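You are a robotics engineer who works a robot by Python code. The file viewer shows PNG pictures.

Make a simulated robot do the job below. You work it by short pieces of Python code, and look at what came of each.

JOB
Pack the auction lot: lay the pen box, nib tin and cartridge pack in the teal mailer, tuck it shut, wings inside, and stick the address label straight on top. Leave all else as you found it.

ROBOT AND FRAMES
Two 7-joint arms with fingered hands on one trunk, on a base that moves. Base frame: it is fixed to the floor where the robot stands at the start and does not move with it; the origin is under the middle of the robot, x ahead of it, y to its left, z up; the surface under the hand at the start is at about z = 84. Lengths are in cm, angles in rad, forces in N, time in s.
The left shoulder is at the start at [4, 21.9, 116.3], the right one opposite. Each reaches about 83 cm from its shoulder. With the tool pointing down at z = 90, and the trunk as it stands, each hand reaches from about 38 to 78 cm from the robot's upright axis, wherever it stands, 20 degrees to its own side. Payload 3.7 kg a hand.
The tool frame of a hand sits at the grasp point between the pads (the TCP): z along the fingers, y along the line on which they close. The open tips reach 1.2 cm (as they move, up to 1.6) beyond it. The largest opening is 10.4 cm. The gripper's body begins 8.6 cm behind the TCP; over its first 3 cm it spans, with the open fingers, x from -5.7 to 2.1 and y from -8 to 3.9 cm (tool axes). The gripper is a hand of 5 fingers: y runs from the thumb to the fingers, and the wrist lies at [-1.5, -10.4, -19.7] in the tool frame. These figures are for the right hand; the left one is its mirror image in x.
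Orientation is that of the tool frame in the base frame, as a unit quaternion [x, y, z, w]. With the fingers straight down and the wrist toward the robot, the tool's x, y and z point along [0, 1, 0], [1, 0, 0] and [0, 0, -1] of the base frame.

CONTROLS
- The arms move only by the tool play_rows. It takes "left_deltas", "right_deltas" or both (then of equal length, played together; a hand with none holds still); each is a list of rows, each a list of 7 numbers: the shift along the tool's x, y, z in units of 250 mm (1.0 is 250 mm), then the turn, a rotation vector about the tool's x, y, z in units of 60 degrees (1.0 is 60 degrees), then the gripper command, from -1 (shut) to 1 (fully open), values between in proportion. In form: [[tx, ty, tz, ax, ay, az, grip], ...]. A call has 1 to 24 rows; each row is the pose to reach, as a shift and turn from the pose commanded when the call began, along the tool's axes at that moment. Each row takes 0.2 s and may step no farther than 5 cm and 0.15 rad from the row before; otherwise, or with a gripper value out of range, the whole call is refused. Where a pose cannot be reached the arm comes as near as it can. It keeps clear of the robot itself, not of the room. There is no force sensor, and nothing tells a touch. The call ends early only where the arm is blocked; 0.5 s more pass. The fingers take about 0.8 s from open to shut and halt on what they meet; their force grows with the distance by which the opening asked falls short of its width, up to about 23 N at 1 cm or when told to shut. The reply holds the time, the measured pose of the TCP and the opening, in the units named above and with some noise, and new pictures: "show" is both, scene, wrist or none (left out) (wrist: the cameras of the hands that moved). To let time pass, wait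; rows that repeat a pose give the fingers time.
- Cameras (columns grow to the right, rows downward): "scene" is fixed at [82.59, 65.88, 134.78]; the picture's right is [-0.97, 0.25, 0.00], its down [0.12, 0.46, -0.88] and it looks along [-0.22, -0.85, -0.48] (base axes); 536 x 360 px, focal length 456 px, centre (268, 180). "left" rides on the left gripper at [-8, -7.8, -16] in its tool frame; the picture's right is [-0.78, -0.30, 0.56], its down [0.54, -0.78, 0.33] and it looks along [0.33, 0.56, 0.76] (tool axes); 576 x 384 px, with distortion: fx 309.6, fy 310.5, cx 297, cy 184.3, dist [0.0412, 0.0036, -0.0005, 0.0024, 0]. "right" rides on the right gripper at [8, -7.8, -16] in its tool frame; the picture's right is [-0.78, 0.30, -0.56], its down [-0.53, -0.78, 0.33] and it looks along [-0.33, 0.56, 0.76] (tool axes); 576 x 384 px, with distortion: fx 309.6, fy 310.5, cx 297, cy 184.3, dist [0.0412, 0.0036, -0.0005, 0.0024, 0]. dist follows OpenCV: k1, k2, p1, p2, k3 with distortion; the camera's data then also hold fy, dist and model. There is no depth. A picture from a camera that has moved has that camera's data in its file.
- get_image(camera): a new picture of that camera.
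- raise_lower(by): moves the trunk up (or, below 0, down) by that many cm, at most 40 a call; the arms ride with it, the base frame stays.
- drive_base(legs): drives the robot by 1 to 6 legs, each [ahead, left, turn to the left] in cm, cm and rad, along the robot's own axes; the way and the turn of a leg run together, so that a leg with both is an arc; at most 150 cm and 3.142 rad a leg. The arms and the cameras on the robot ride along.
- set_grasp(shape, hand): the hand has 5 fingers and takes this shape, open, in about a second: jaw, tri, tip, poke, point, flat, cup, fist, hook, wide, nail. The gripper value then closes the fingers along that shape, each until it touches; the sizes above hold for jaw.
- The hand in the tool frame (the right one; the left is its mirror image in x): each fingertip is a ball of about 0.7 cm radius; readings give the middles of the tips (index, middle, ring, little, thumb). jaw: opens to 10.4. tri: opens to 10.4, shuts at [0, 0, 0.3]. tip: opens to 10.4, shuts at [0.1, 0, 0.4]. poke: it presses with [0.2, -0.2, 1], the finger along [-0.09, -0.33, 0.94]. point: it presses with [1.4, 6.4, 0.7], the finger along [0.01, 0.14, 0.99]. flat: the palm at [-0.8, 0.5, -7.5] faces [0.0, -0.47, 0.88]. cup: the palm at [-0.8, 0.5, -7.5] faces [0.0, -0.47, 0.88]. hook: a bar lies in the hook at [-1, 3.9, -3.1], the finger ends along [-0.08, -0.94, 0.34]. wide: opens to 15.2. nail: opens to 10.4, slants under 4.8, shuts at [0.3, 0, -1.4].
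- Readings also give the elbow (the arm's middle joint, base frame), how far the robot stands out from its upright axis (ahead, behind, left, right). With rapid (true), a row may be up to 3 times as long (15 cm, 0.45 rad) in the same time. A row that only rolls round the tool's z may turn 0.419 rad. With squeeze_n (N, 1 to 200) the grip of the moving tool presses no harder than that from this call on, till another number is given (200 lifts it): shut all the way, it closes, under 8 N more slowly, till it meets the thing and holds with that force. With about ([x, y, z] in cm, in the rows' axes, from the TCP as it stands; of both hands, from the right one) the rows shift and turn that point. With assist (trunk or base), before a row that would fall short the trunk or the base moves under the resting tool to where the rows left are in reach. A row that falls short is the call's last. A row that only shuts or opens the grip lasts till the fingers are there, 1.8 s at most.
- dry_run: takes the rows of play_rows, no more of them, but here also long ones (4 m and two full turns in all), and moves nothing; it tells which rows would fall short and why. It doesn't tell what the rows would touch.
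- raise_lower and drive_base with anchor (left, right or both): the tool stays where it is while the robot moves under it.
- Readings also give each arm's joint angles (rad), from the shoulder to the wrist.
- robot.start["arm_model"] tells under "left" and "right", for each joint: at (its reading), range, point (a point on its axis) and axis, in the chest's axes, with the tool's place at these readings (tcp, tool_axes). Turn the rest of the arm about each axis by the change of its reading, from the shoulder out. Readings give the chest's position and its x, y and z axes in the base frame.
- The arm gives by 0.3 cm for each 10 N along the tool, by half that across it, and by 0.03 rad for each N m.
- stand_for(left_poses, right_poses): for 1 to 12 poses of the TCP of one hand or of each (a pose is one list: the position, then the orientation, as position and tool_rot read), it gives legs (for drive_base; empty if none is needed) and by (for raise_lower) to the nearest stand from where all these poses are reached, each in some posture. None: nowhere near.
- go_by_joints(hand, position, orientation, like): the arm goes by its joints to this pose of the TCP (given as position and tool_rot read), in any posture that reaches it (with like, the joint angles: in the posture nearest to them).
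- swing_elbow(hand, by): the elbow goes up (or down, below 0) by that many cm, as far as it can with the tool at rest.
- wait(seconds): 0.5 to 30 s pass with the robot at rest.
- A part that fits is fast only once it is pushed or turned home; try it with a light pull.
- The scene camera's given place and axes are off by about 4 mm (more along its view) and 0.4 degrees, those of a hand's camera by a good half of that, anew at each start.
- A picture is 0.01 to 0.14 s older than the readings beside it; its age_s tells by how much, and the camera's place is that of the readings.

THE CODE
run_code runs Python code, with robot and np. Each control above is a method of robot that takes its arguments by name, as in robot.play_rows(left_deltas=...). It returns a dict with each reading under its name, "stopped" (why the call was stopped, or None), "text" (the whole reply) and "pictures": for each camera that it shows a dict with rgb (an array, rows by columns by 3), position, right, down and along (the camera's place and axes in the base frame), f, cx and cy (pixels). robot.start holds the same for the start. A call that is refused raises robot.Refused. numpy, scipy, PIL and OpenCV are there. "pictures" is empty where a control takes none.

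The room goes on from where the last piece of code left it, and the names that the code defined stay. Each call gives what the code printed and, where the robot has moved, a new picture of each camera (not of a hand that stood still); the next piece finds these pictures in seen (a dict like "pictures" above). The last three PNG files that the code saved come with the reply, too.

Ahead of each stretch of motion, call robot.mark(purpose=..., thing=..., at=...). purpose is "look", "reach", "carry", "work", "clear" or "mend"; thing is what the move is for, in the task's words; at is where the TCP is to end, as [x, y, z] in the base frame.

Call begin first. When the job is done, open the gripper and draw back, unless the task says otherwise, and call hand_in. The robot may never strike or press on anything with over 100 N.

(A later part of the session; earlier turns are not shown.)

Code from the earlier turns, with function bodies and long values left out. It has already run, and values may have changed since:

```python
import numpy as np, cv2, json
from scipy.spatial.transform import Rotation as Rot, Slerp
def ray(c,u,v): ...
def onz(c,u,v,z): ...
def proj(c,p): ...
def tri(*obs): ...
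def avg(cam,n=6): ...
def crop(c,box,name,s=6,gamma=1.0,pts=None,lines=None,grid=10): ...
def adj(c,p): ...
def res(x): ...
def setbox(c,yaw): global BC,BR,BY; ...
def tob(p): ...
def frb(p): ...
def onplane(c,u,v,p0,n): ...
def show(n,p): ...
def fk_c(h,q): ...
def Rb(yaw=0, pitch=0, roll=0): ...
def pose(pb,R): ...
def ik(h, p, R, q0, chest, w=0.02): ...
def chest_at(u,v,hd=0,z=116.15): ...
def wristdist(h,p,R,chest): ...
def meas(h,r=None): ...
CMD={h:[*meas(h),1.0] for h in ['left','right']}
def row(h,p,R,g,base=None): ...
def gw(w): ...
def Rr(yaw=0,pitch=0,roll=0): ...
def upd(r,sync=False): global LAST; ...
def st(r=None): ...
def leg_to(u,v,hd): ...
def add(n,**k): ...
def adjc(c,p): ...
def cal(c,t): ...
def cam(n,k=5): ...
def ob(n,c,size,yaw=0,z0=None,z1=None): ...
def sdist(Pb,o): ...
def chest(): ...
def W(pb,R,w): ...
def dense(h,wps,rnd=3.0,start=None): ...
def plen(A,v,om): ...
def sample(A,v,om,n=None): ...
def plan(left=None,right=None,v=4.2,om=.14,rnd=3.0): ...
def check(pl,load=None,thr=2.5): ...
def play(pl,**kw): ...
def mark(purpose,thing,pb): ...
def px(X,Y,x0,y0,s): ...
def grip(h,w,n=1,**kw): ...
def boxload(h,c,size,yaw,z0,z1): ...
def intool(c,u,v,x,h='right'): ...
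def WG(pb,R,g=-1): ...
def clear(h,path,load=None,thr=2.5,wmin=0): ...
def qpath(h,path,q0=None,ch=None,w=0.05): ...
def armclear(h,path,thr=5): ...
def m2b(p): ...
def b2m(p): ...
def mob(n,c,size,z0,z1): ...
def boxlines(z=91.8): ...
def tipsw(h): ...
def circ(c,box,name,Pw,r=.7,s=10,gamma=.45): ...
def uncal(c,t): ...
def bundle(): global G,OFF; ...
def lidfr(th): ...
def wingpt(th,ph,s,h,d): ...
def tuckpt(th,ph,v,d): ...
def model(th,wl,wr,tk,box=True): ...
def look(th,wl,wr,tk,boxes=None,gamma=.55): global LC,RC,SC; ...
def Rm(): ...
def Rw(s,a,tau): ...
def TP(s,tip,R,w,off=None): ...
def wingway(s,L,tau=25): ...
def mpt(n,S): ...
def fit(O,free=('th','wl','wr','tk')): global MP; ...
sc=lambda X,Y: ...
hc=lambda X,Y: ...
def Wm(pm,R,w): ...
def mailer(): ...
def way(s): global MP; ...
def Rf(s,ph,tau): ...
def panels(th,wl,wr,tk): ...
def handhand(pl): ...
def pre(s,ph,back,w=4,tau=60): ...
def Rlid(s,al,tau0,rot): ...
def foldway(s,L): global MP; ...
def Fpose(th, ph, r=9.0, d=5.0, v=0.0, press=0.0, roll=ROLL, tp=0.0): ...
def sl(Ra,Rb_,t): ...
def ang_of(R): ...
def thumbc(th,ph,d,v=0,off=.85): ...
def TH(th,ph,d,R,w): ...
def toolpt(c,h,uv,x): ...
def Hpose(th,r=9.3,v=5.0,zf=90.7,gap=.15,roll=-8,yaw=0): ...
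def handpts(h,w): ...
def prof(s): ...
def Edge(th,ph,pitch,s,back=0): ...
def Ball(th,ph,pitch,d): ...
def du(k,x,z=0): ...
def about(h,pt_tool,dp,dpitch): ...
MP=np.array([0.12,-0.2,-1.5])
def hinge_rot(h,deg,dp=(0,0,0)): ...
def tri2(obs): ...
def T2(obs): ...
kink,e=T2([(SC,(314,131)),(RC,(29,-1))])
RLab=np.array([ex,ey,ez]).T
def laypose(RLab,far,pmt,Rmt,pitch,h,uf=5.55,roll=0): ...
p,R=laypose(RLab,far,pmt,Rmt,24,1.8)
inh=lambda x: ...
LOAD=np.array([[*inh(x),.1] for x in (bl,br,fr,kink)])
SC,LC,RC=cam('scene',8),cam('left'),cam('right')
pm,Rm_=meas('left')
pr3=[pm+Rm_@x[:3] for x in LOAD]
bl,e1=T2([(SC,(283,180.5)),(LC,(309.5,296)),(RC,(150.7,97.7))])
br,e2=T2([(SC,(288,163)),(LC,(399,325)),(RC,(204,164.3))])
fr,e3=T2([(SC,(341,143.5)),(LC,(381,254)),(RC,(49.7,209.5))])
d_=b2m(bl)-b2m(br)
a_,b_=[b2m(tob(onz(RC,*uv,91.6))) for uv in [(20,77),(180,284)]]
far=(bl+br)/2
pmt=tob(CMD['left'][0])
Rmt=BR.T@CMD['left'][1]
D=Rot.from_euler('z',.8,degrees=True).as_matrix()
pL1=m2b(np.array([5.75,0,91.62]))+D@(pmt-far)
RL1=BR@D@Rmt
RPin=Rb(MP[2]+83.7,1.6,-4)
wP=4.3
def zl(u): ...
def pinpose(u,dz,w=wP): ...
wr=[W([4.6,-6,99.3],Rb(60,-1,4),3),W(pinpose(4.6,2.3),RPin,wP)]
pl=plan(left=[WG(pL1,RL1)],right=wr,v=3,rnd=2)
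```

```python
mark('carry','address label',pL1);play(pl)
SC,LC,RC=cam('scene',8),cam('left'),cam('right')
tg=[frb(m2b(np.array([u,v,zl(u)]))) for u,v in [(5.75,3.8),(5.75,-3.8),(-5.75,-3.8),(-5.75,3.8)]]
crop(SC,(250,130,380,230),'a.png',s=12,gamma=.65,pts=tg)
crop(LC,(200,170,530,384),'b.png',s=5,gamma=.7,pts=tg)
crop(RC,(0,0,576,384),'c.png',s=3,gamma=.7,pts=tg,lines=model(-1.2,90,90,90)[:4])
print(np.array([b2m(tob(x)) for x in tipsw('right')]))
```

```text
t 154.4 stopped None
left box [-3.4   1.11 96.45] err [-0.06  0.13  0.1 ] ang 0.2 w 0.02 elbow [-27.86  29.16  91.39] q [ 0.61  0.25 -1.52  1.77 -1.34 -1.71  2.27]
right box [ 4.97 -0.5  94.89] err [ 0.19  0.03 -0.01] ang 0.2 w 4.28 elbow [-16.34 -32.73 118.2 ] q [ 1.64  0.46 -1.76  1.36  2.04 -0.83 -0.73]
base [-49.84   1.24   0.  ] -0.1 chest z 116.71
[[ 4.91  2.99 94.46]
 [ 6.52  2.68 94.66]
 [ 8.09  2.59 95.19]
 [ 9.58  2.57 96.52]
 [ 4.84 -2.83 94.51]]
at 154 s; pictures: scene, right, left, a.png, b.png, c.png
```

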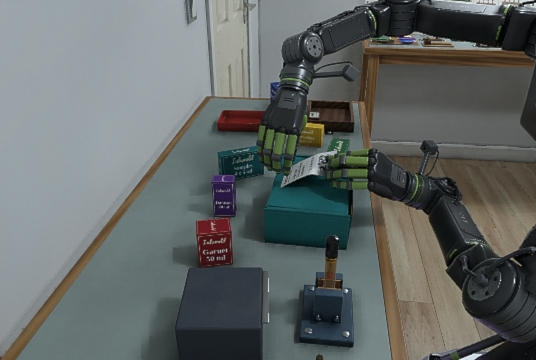

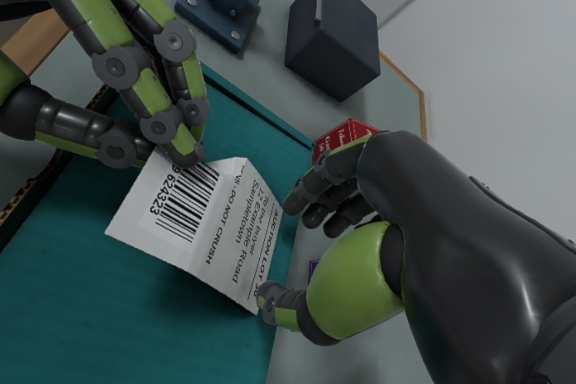

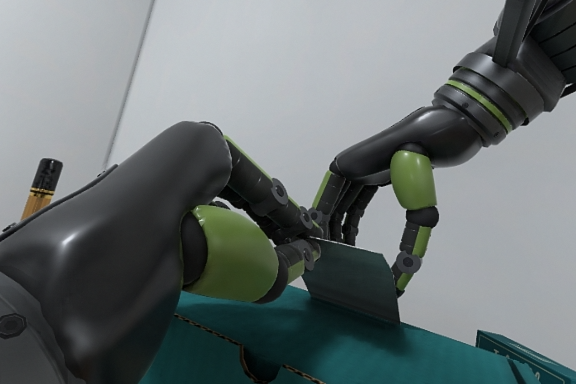

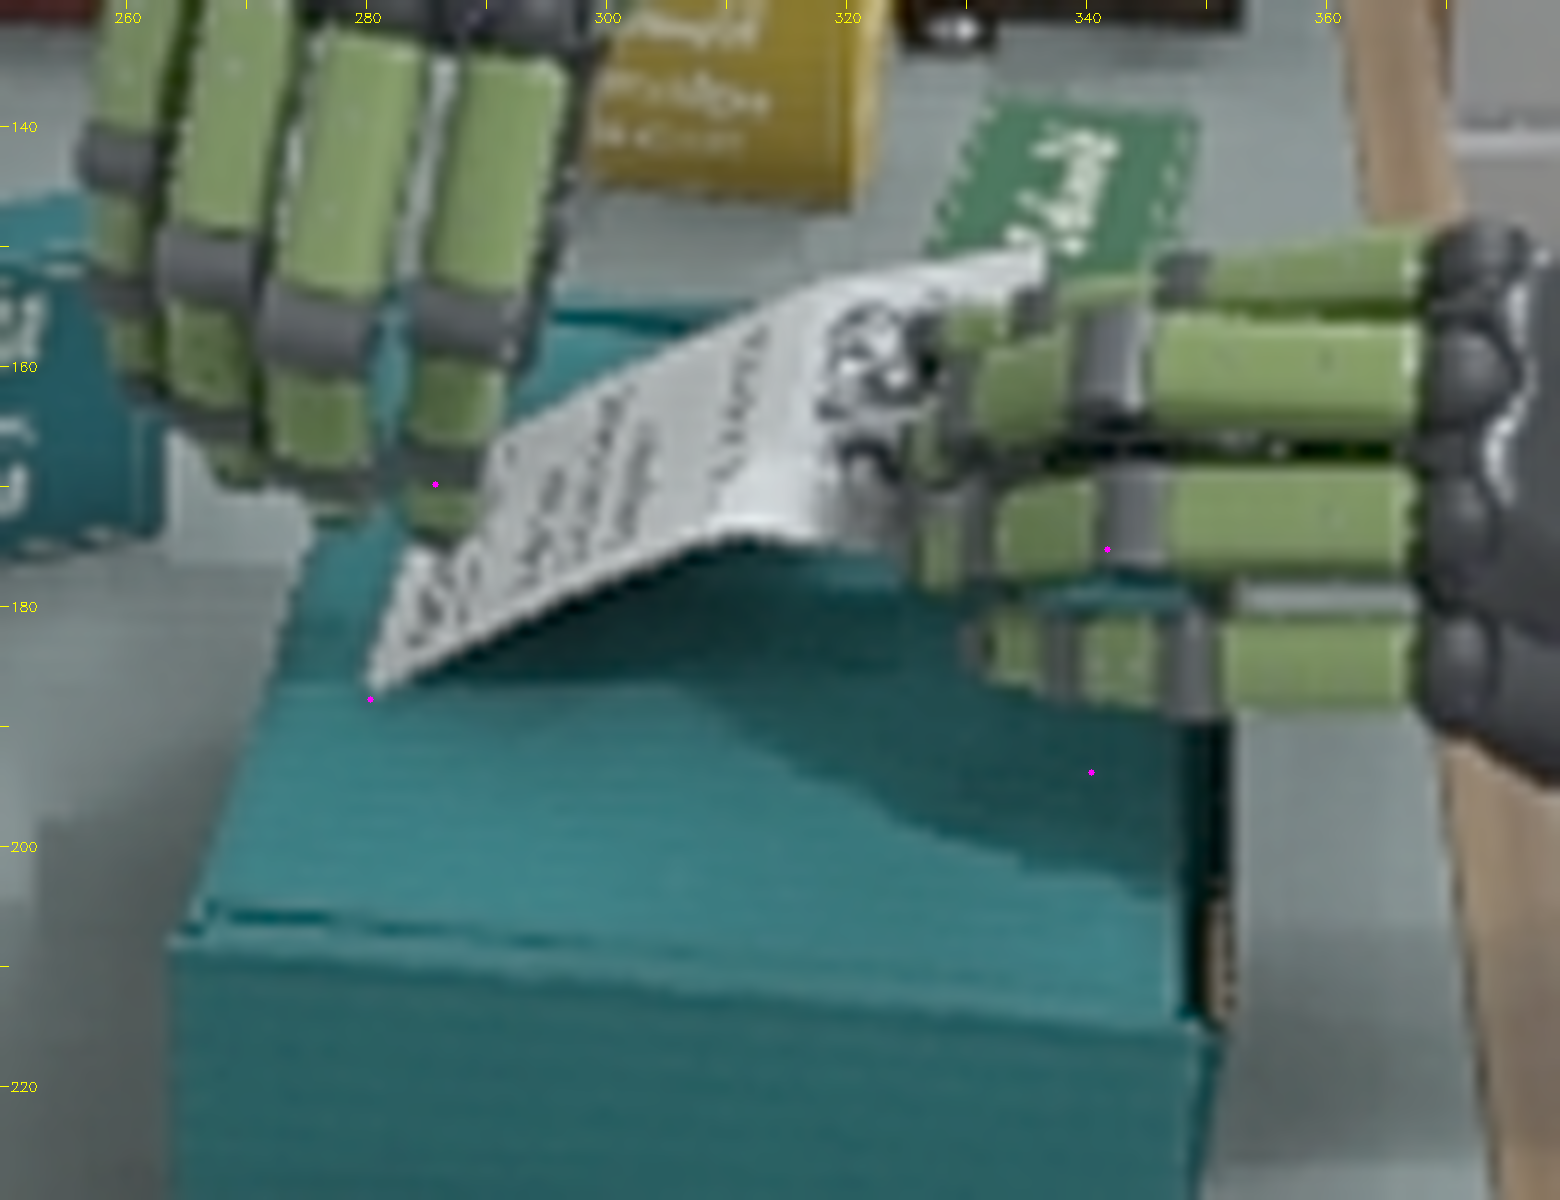

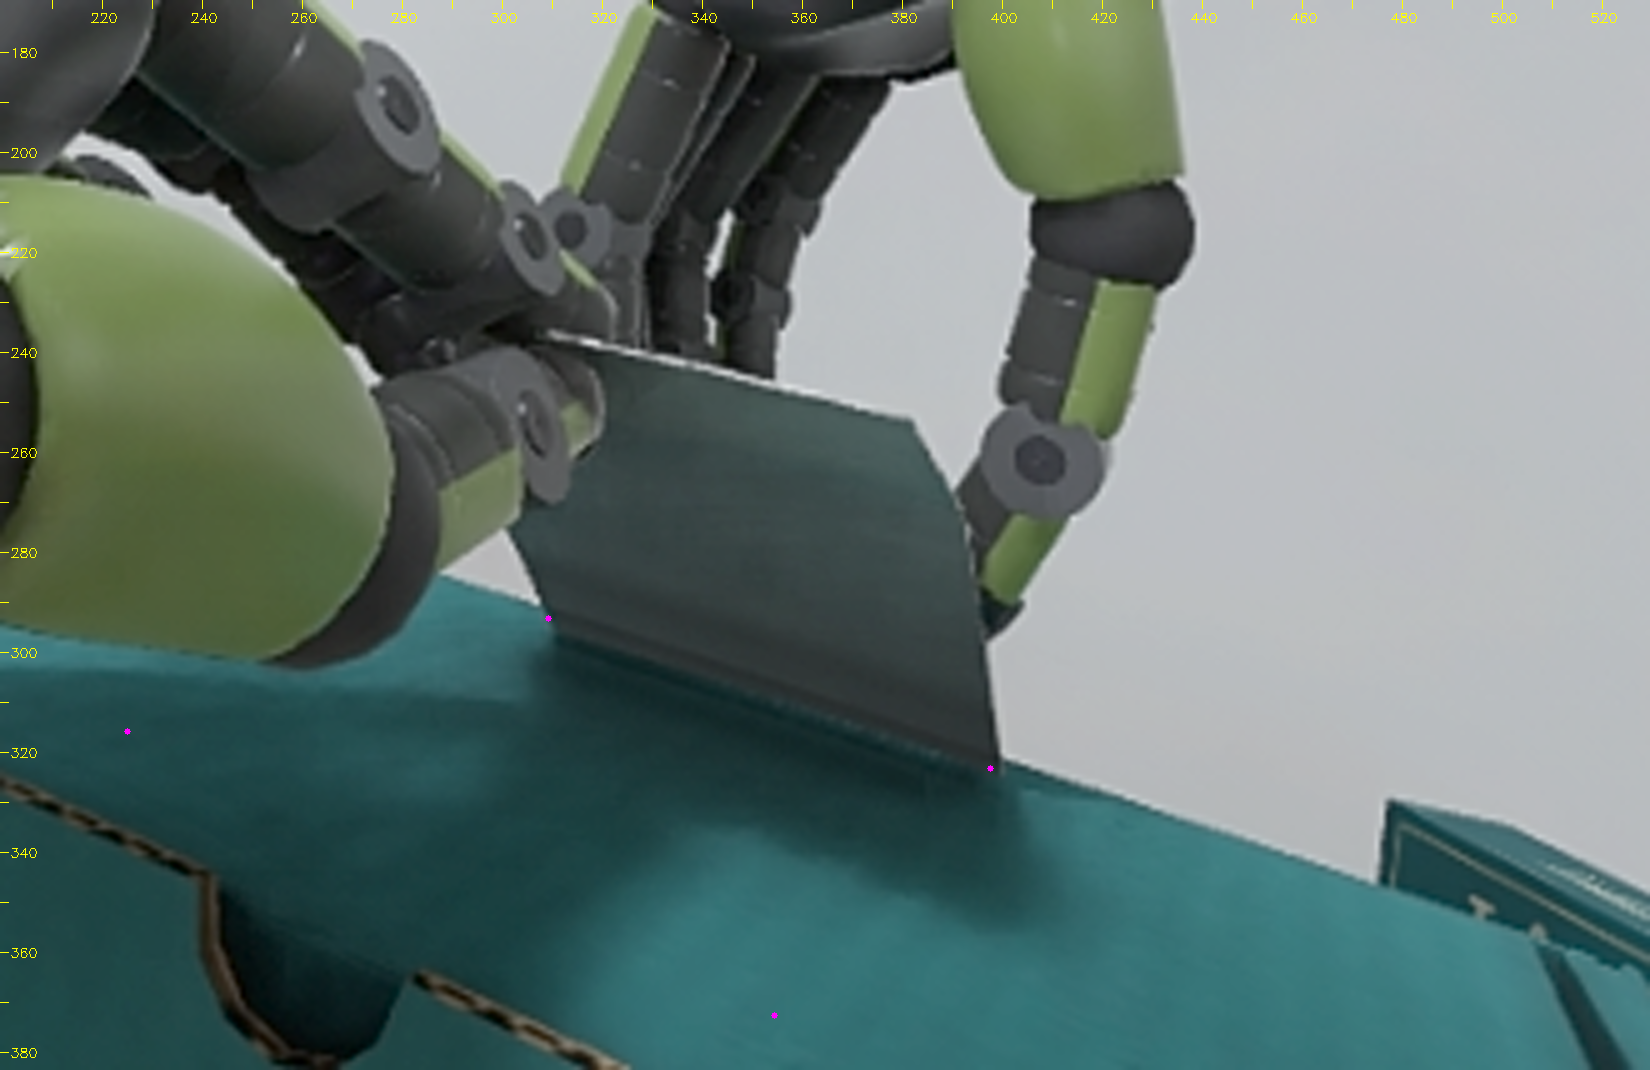

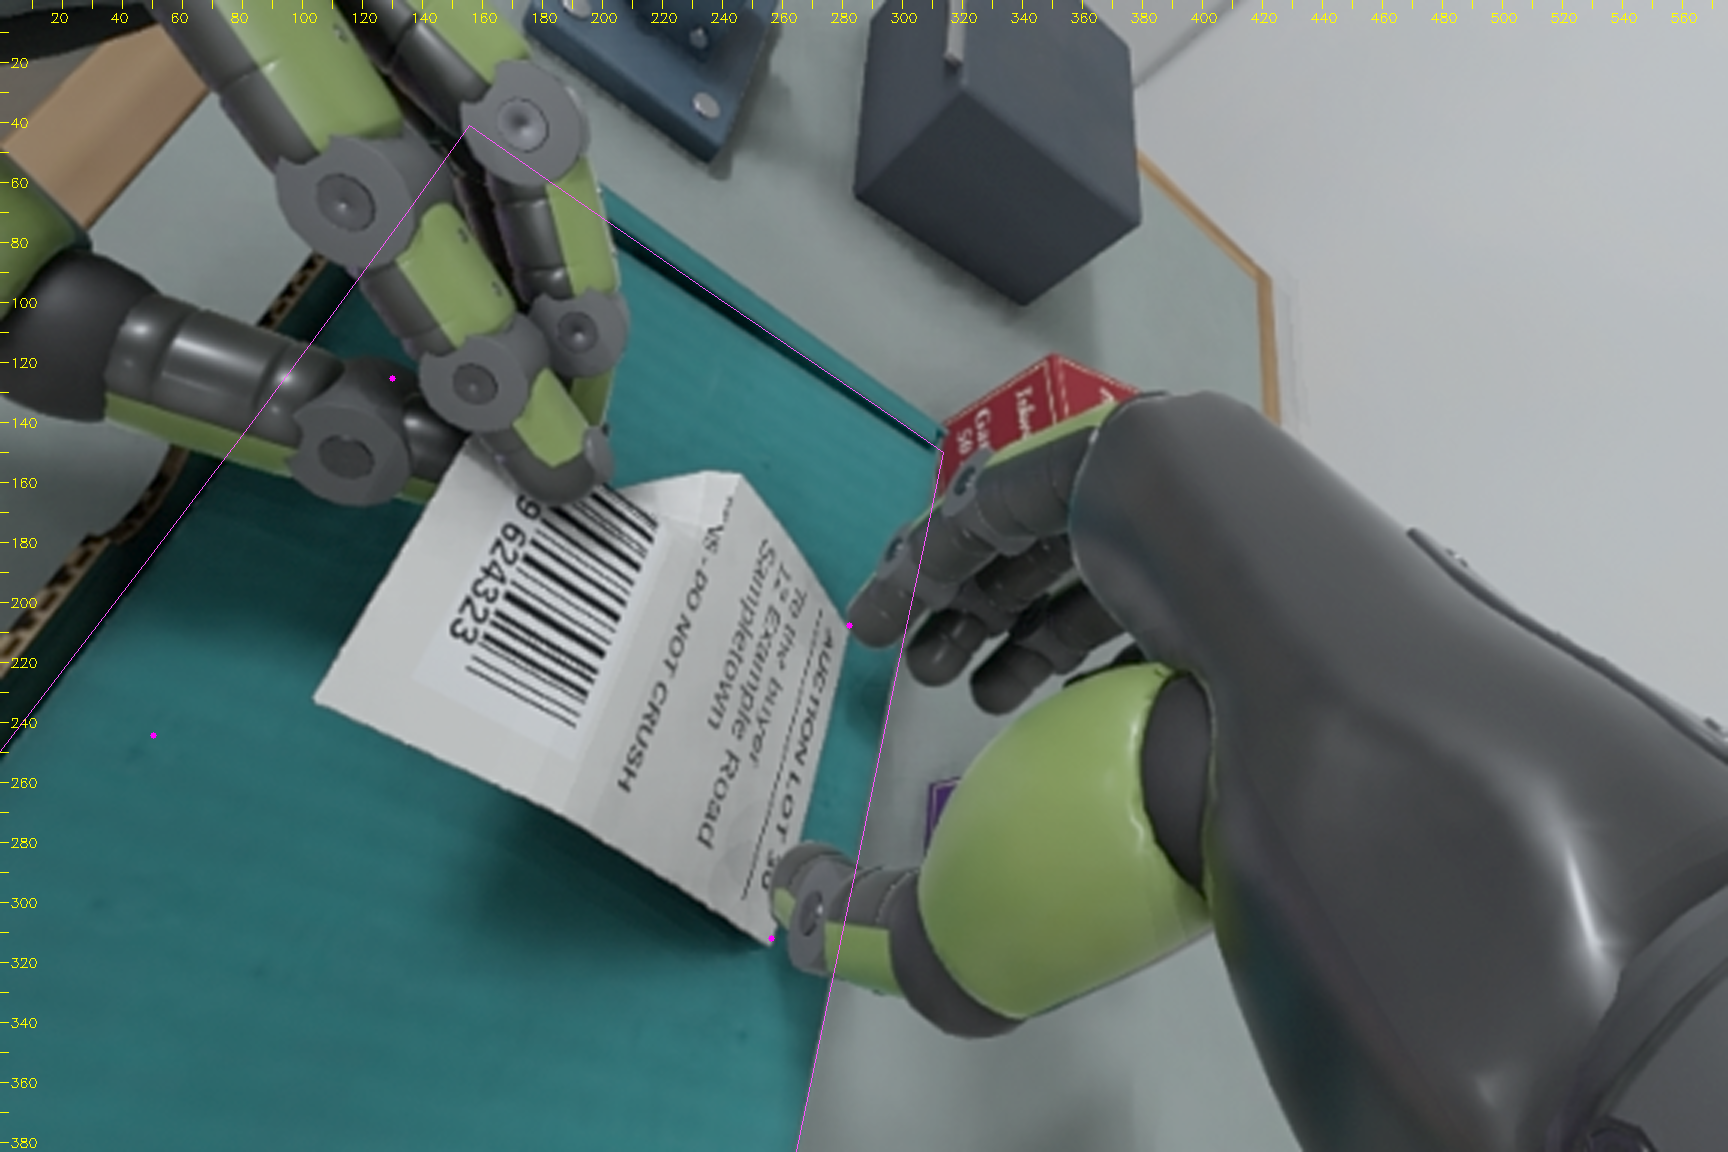

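```python
pP=pinpose(4.45,-.3)
pl=plan(left=[WG(pL1+[.1,0,-.4],RL1)],right=[W(pP,RPin,wP)],v=1.0)
mark('work','address label',pP);play(pl)
SC,LC,RC=cam('scene',8),cam('left'),cam('right')
crop(LC,(200,170,530,384),'b.png',s=5,gamma=.7,pts=tg)
crop(RC,(40,80,400,384),'c.png',s=4,gamma=.7,pts=tg,lines=model(-1.2,90,90,90)[:4])
print(np.array([b2m(tob(x)) for x in tipsw('right')]))
```

```text
t 155.8 stopped None
left box [-3.29  1.11 95.97] err [-0.05  0.12  0.02] ang 0.0 w 0.02 elbow [-28.15  28.98  91.28] q [ 0.61  0.24 -1.52  1.75 -1.34 -1.71  2.29]
right box [ 4.83 -0.52 92.98] err [0.2  0.01 0.69] ang 0.5 w 4.36 elbow [-16.59 -32.82 117.1 ] q [ 1.6   0.46 -1.76  1.35  2.01 -0.81 -0.73]
base [-49.84   1.24   0.  ] -0.1 chest z 116.86
[[ 4.79  2.97 92.55]
 [ 6.4   2.64 92.75]
 [ 7.96  2.55 93.3 ]
 [ 9.45  2.52 94.63]
 [ 4.68 -3.04 92.56]]
at 156 s; pictures: scene, right, left, b.png, c.png
```

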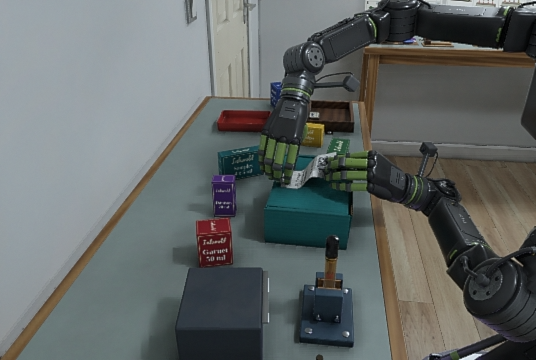

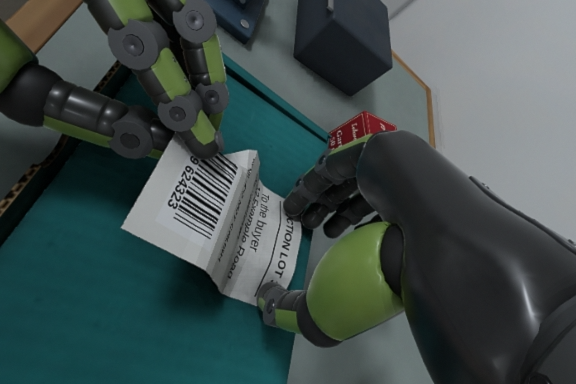

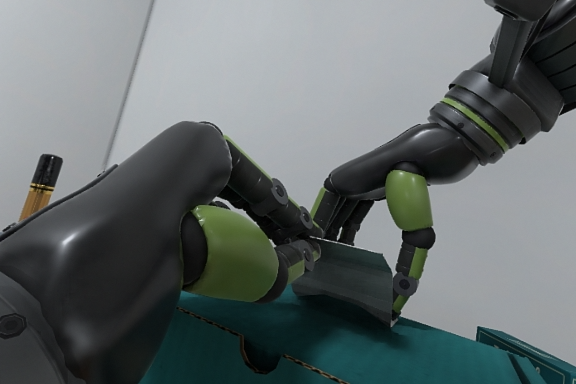

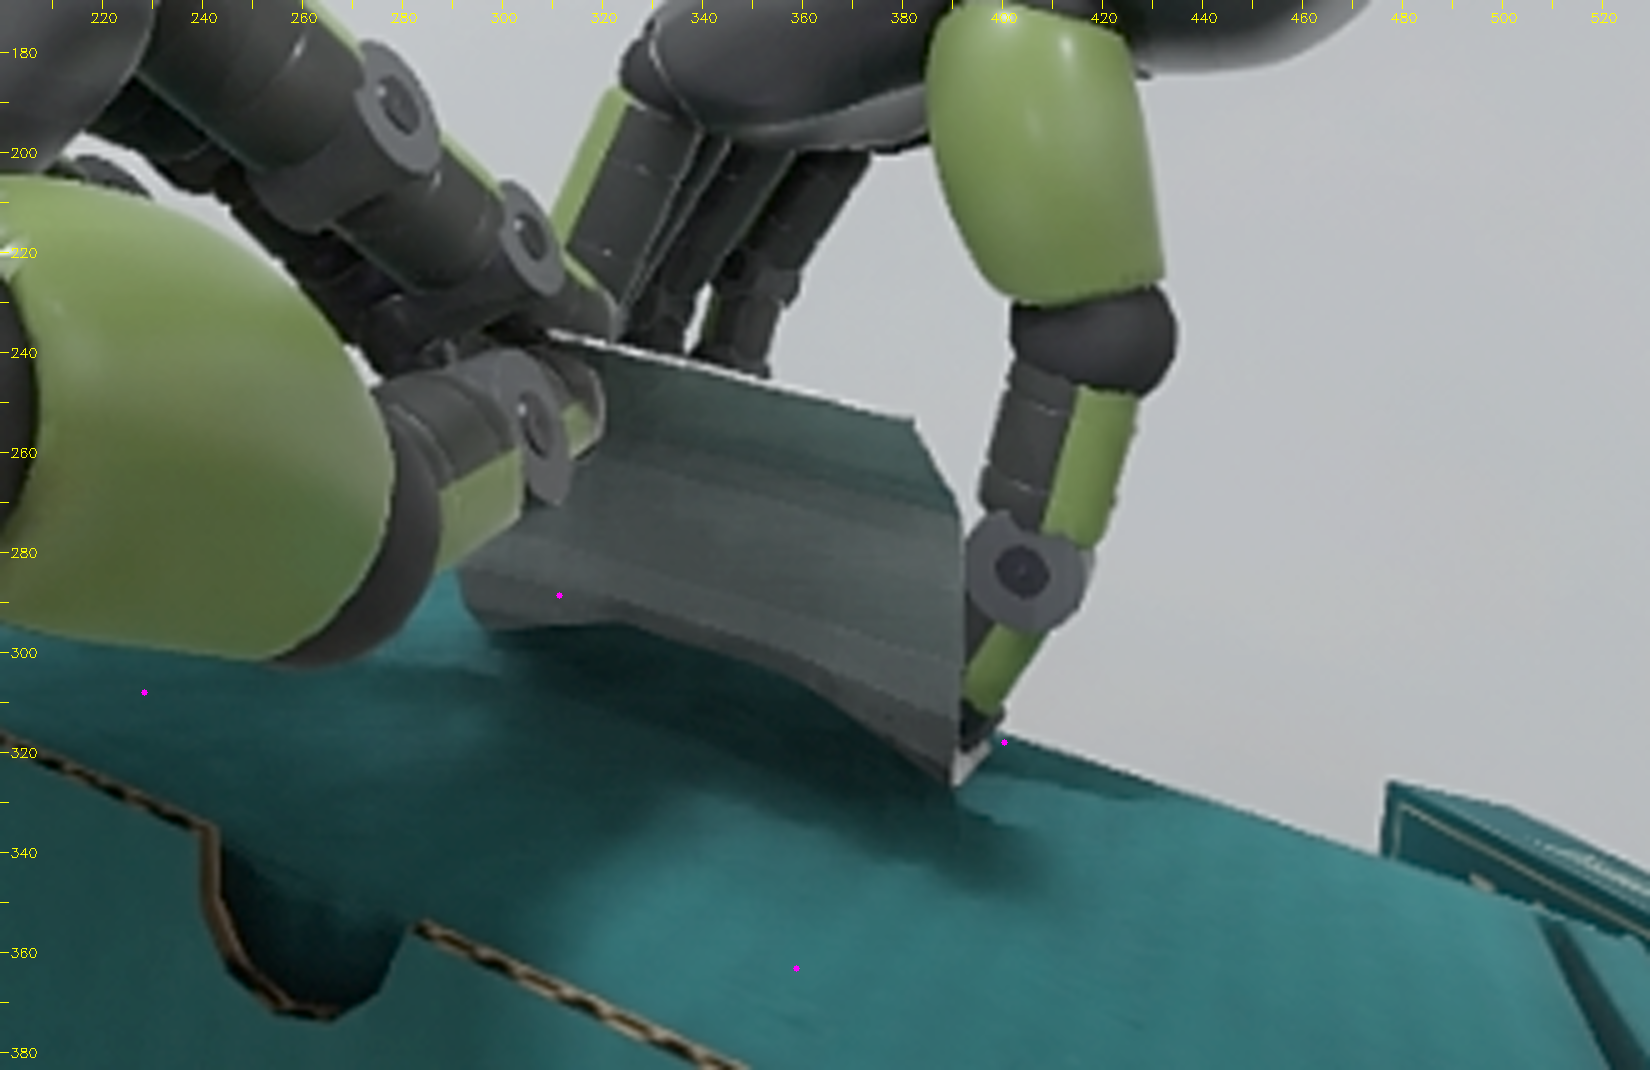

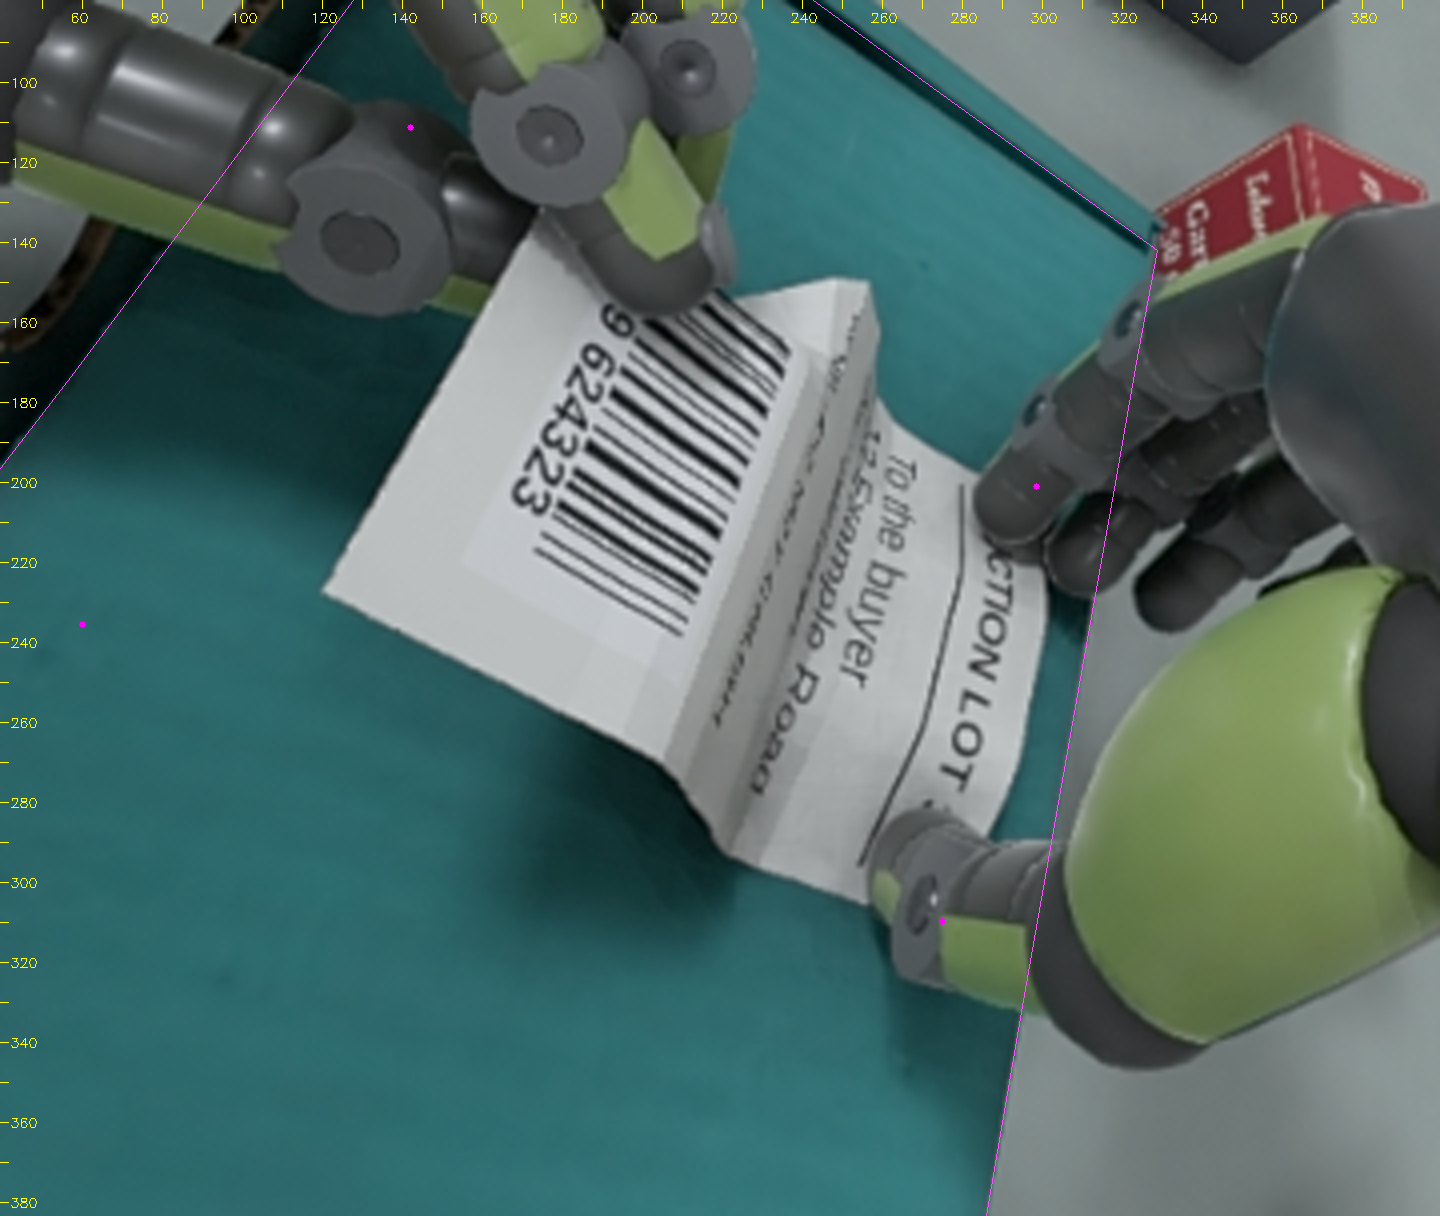

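```python
for nm,uv in [('R1',(221,293)),('R2',(256,305)),('L1',(262,185)),('L2',(283,197.5))]:
    print(nm,[b2m(tob(onz(RC,*uv,z))).round(2).tolist() for z in (91.7,92.0)])
p,e=T2([(RC,(221,293)),(LC,(390,326))]);print(b2m(p),e)
p,e=T2([(RC,(262,185)),(LC,(298,296))]);print(b2m(p),e)
crop(RC,(200,140,330,330),'a.png',s=7,gamma=1.3)
crop(LC,(270,230,430,345),'b.png',s=10,gamma=.55)
crop(SC,(265,145,345,200),'c.png',s=16,gamma=.8)
```

```text
R1 [[2.06, -3.93, 91.7], [1.93, -4.0, 92.0]]
R2 [[4.38, -3.91, 91.7], [4.2, -3.97, 92.0]]
L1 [[2.54, 3.39, 91.7], [2.4, 3.19, 92.0]]
L2 [[4.38, 3.37, 91.7], [4.21, 3.17, 92.0]]
[ 2.08 -3.81 91.65] [0.11, 0.11]
[ 2.69  3.56 91.38] [0.02, 0.02]
at 156 s; pictures: a.png, b.png, c.png
```

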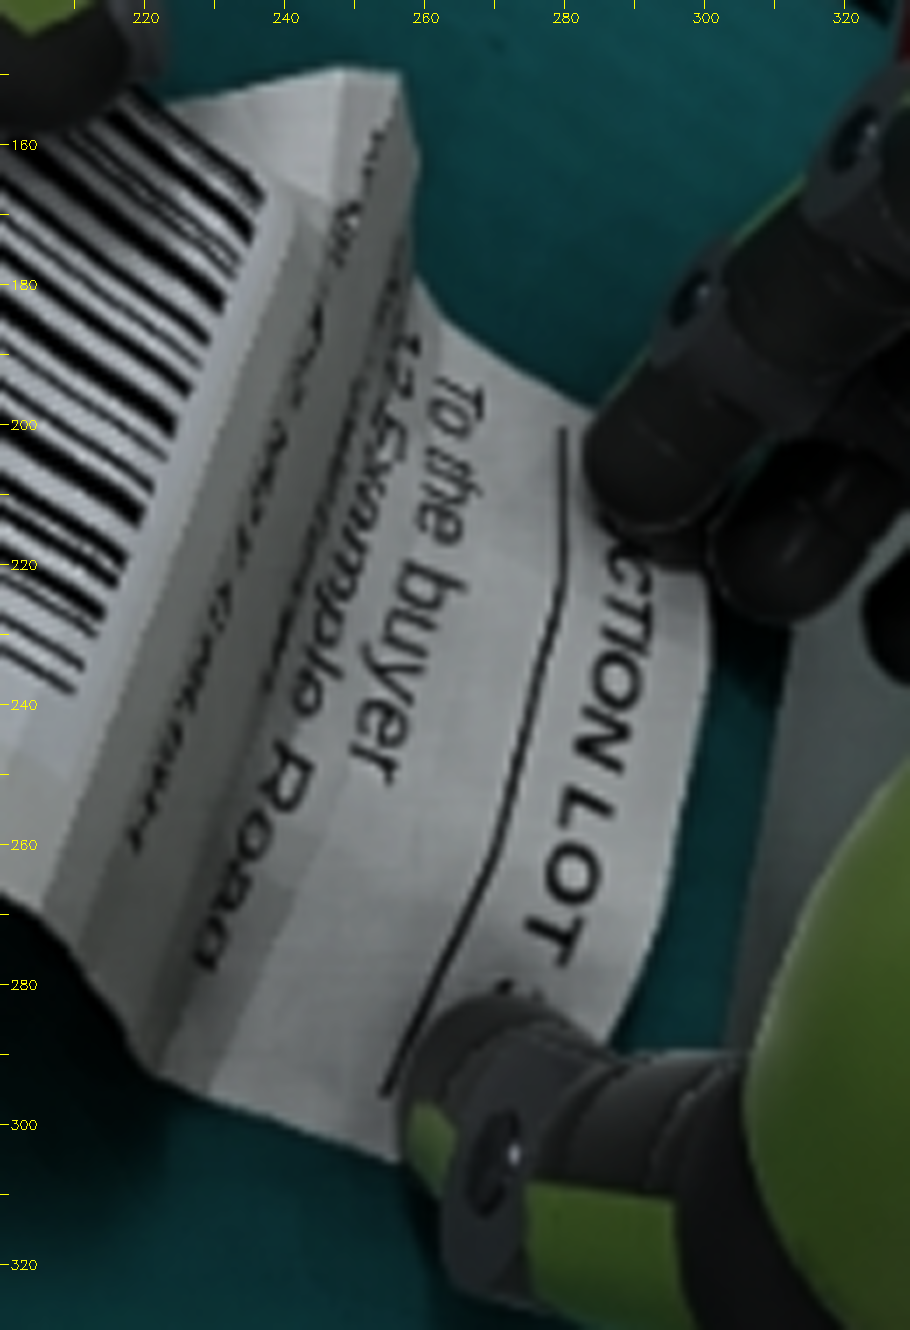

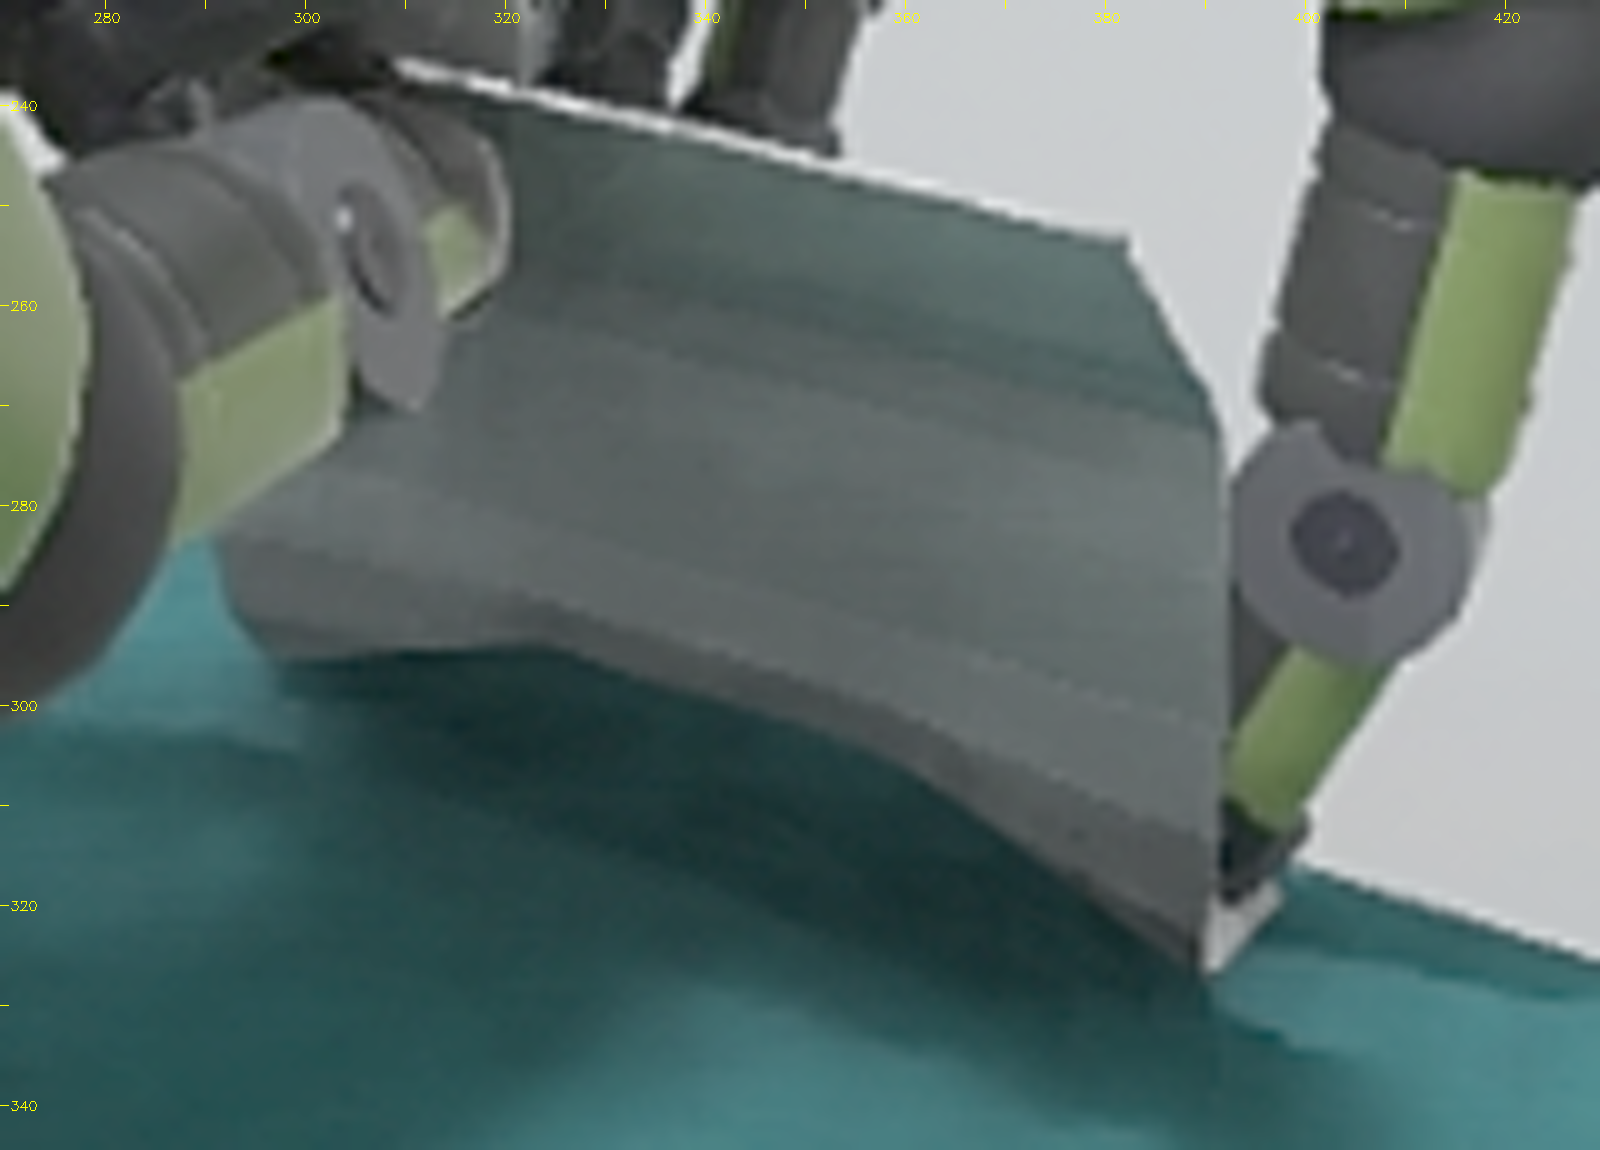

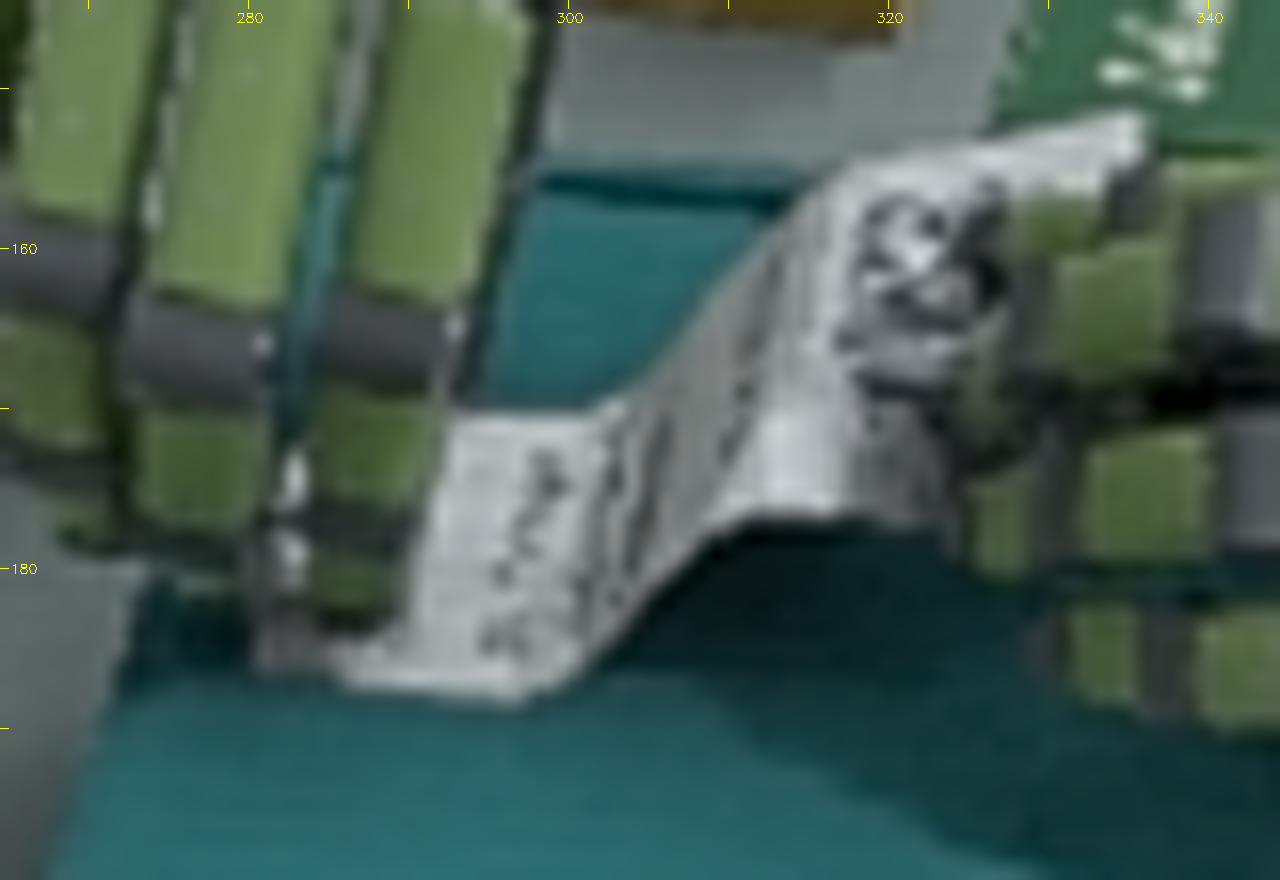

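```python
pP=pinpose(4.45,.1);pL2=tob(CMD['left'][0])
mark('clear','address label',pL2+[-5.5,.3,.5])
play({'left':[(CMD['left'][0],CMD['left'][1],gw(1.6))]*3,'right':[W(pP,RPin,wP)]*3})
play(plan(left=[W(pL2+[-5.5,.3,.5],RL1,1.6)],v=2.0))
SC,LC,RC=cam('scene',8),cam('left'),cam('right')
crop(LC,(200,170,530,384),'b.png',s=5,gamma=.7,pts=tg)
crop(RC,(20,60,400,384),'c.png',s=4,gamma=.9,pts=tg,lines=model(-1.2,90,90,90)[:4])
crop(SC,(250,130,380,230),'a.png',s=12,gamma=.8,pts=tg)
print(np.array([b2m(tob(x)) for x in tipsw('right')]))
```

```text
t 156.9 stopped None
left box [-3.26  1.15 95.98] err [-0.02  0.17  0.03] ang 0.0 w 2.12 elbow [-28.1   29.18  91.32] q [ 0.61  0.24 -1.52  1.76 -1.34 -1.71  2.29]
right box [ 4.76 -0.47 93.06] err [0.13 0.06 0.37] ang 0.5 w 4.22 elbow [-16.6  -32.69 117.35] q [ 1.6   0.46 -1.76  1.36  2.01 -0.81 -0.73]
base [-49.84   1.25   0.  ] -0.1 chest z 116.78
t 158.4 stopped None
left box [-8.68  1.35 96.38] err [ 0.06  0.06 -0.07] ang 0.0 w 1.77 elbow [-32.51  29.51  88.9 ] q [ 0.44  0.26 -1.48  1.88 -1.51 -1.69  2.18]
right box [ 4.69 -0.59 92.83] err [ 0.07 -0.07  0.14] ang 0.1 w 4.34 elbow [-16.72 -32.68 117.22] q [ 1.6   0.46 -1.77  1.35  2.01 -0.8  -0.74]
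base [-49.84   1.25   0.  ] -0.1 chest z 116.95
[[ 4.61  2.76 92.35]
 [ 6.26  2.57 92.58]
 [ 7.82  2.48 93.12]
 [ 9.32  2.46 94.44]
 [ 4.47 -3.02 92.54]]
at 158 s; pictures: scene, left, b.png, c.png, a.png
```

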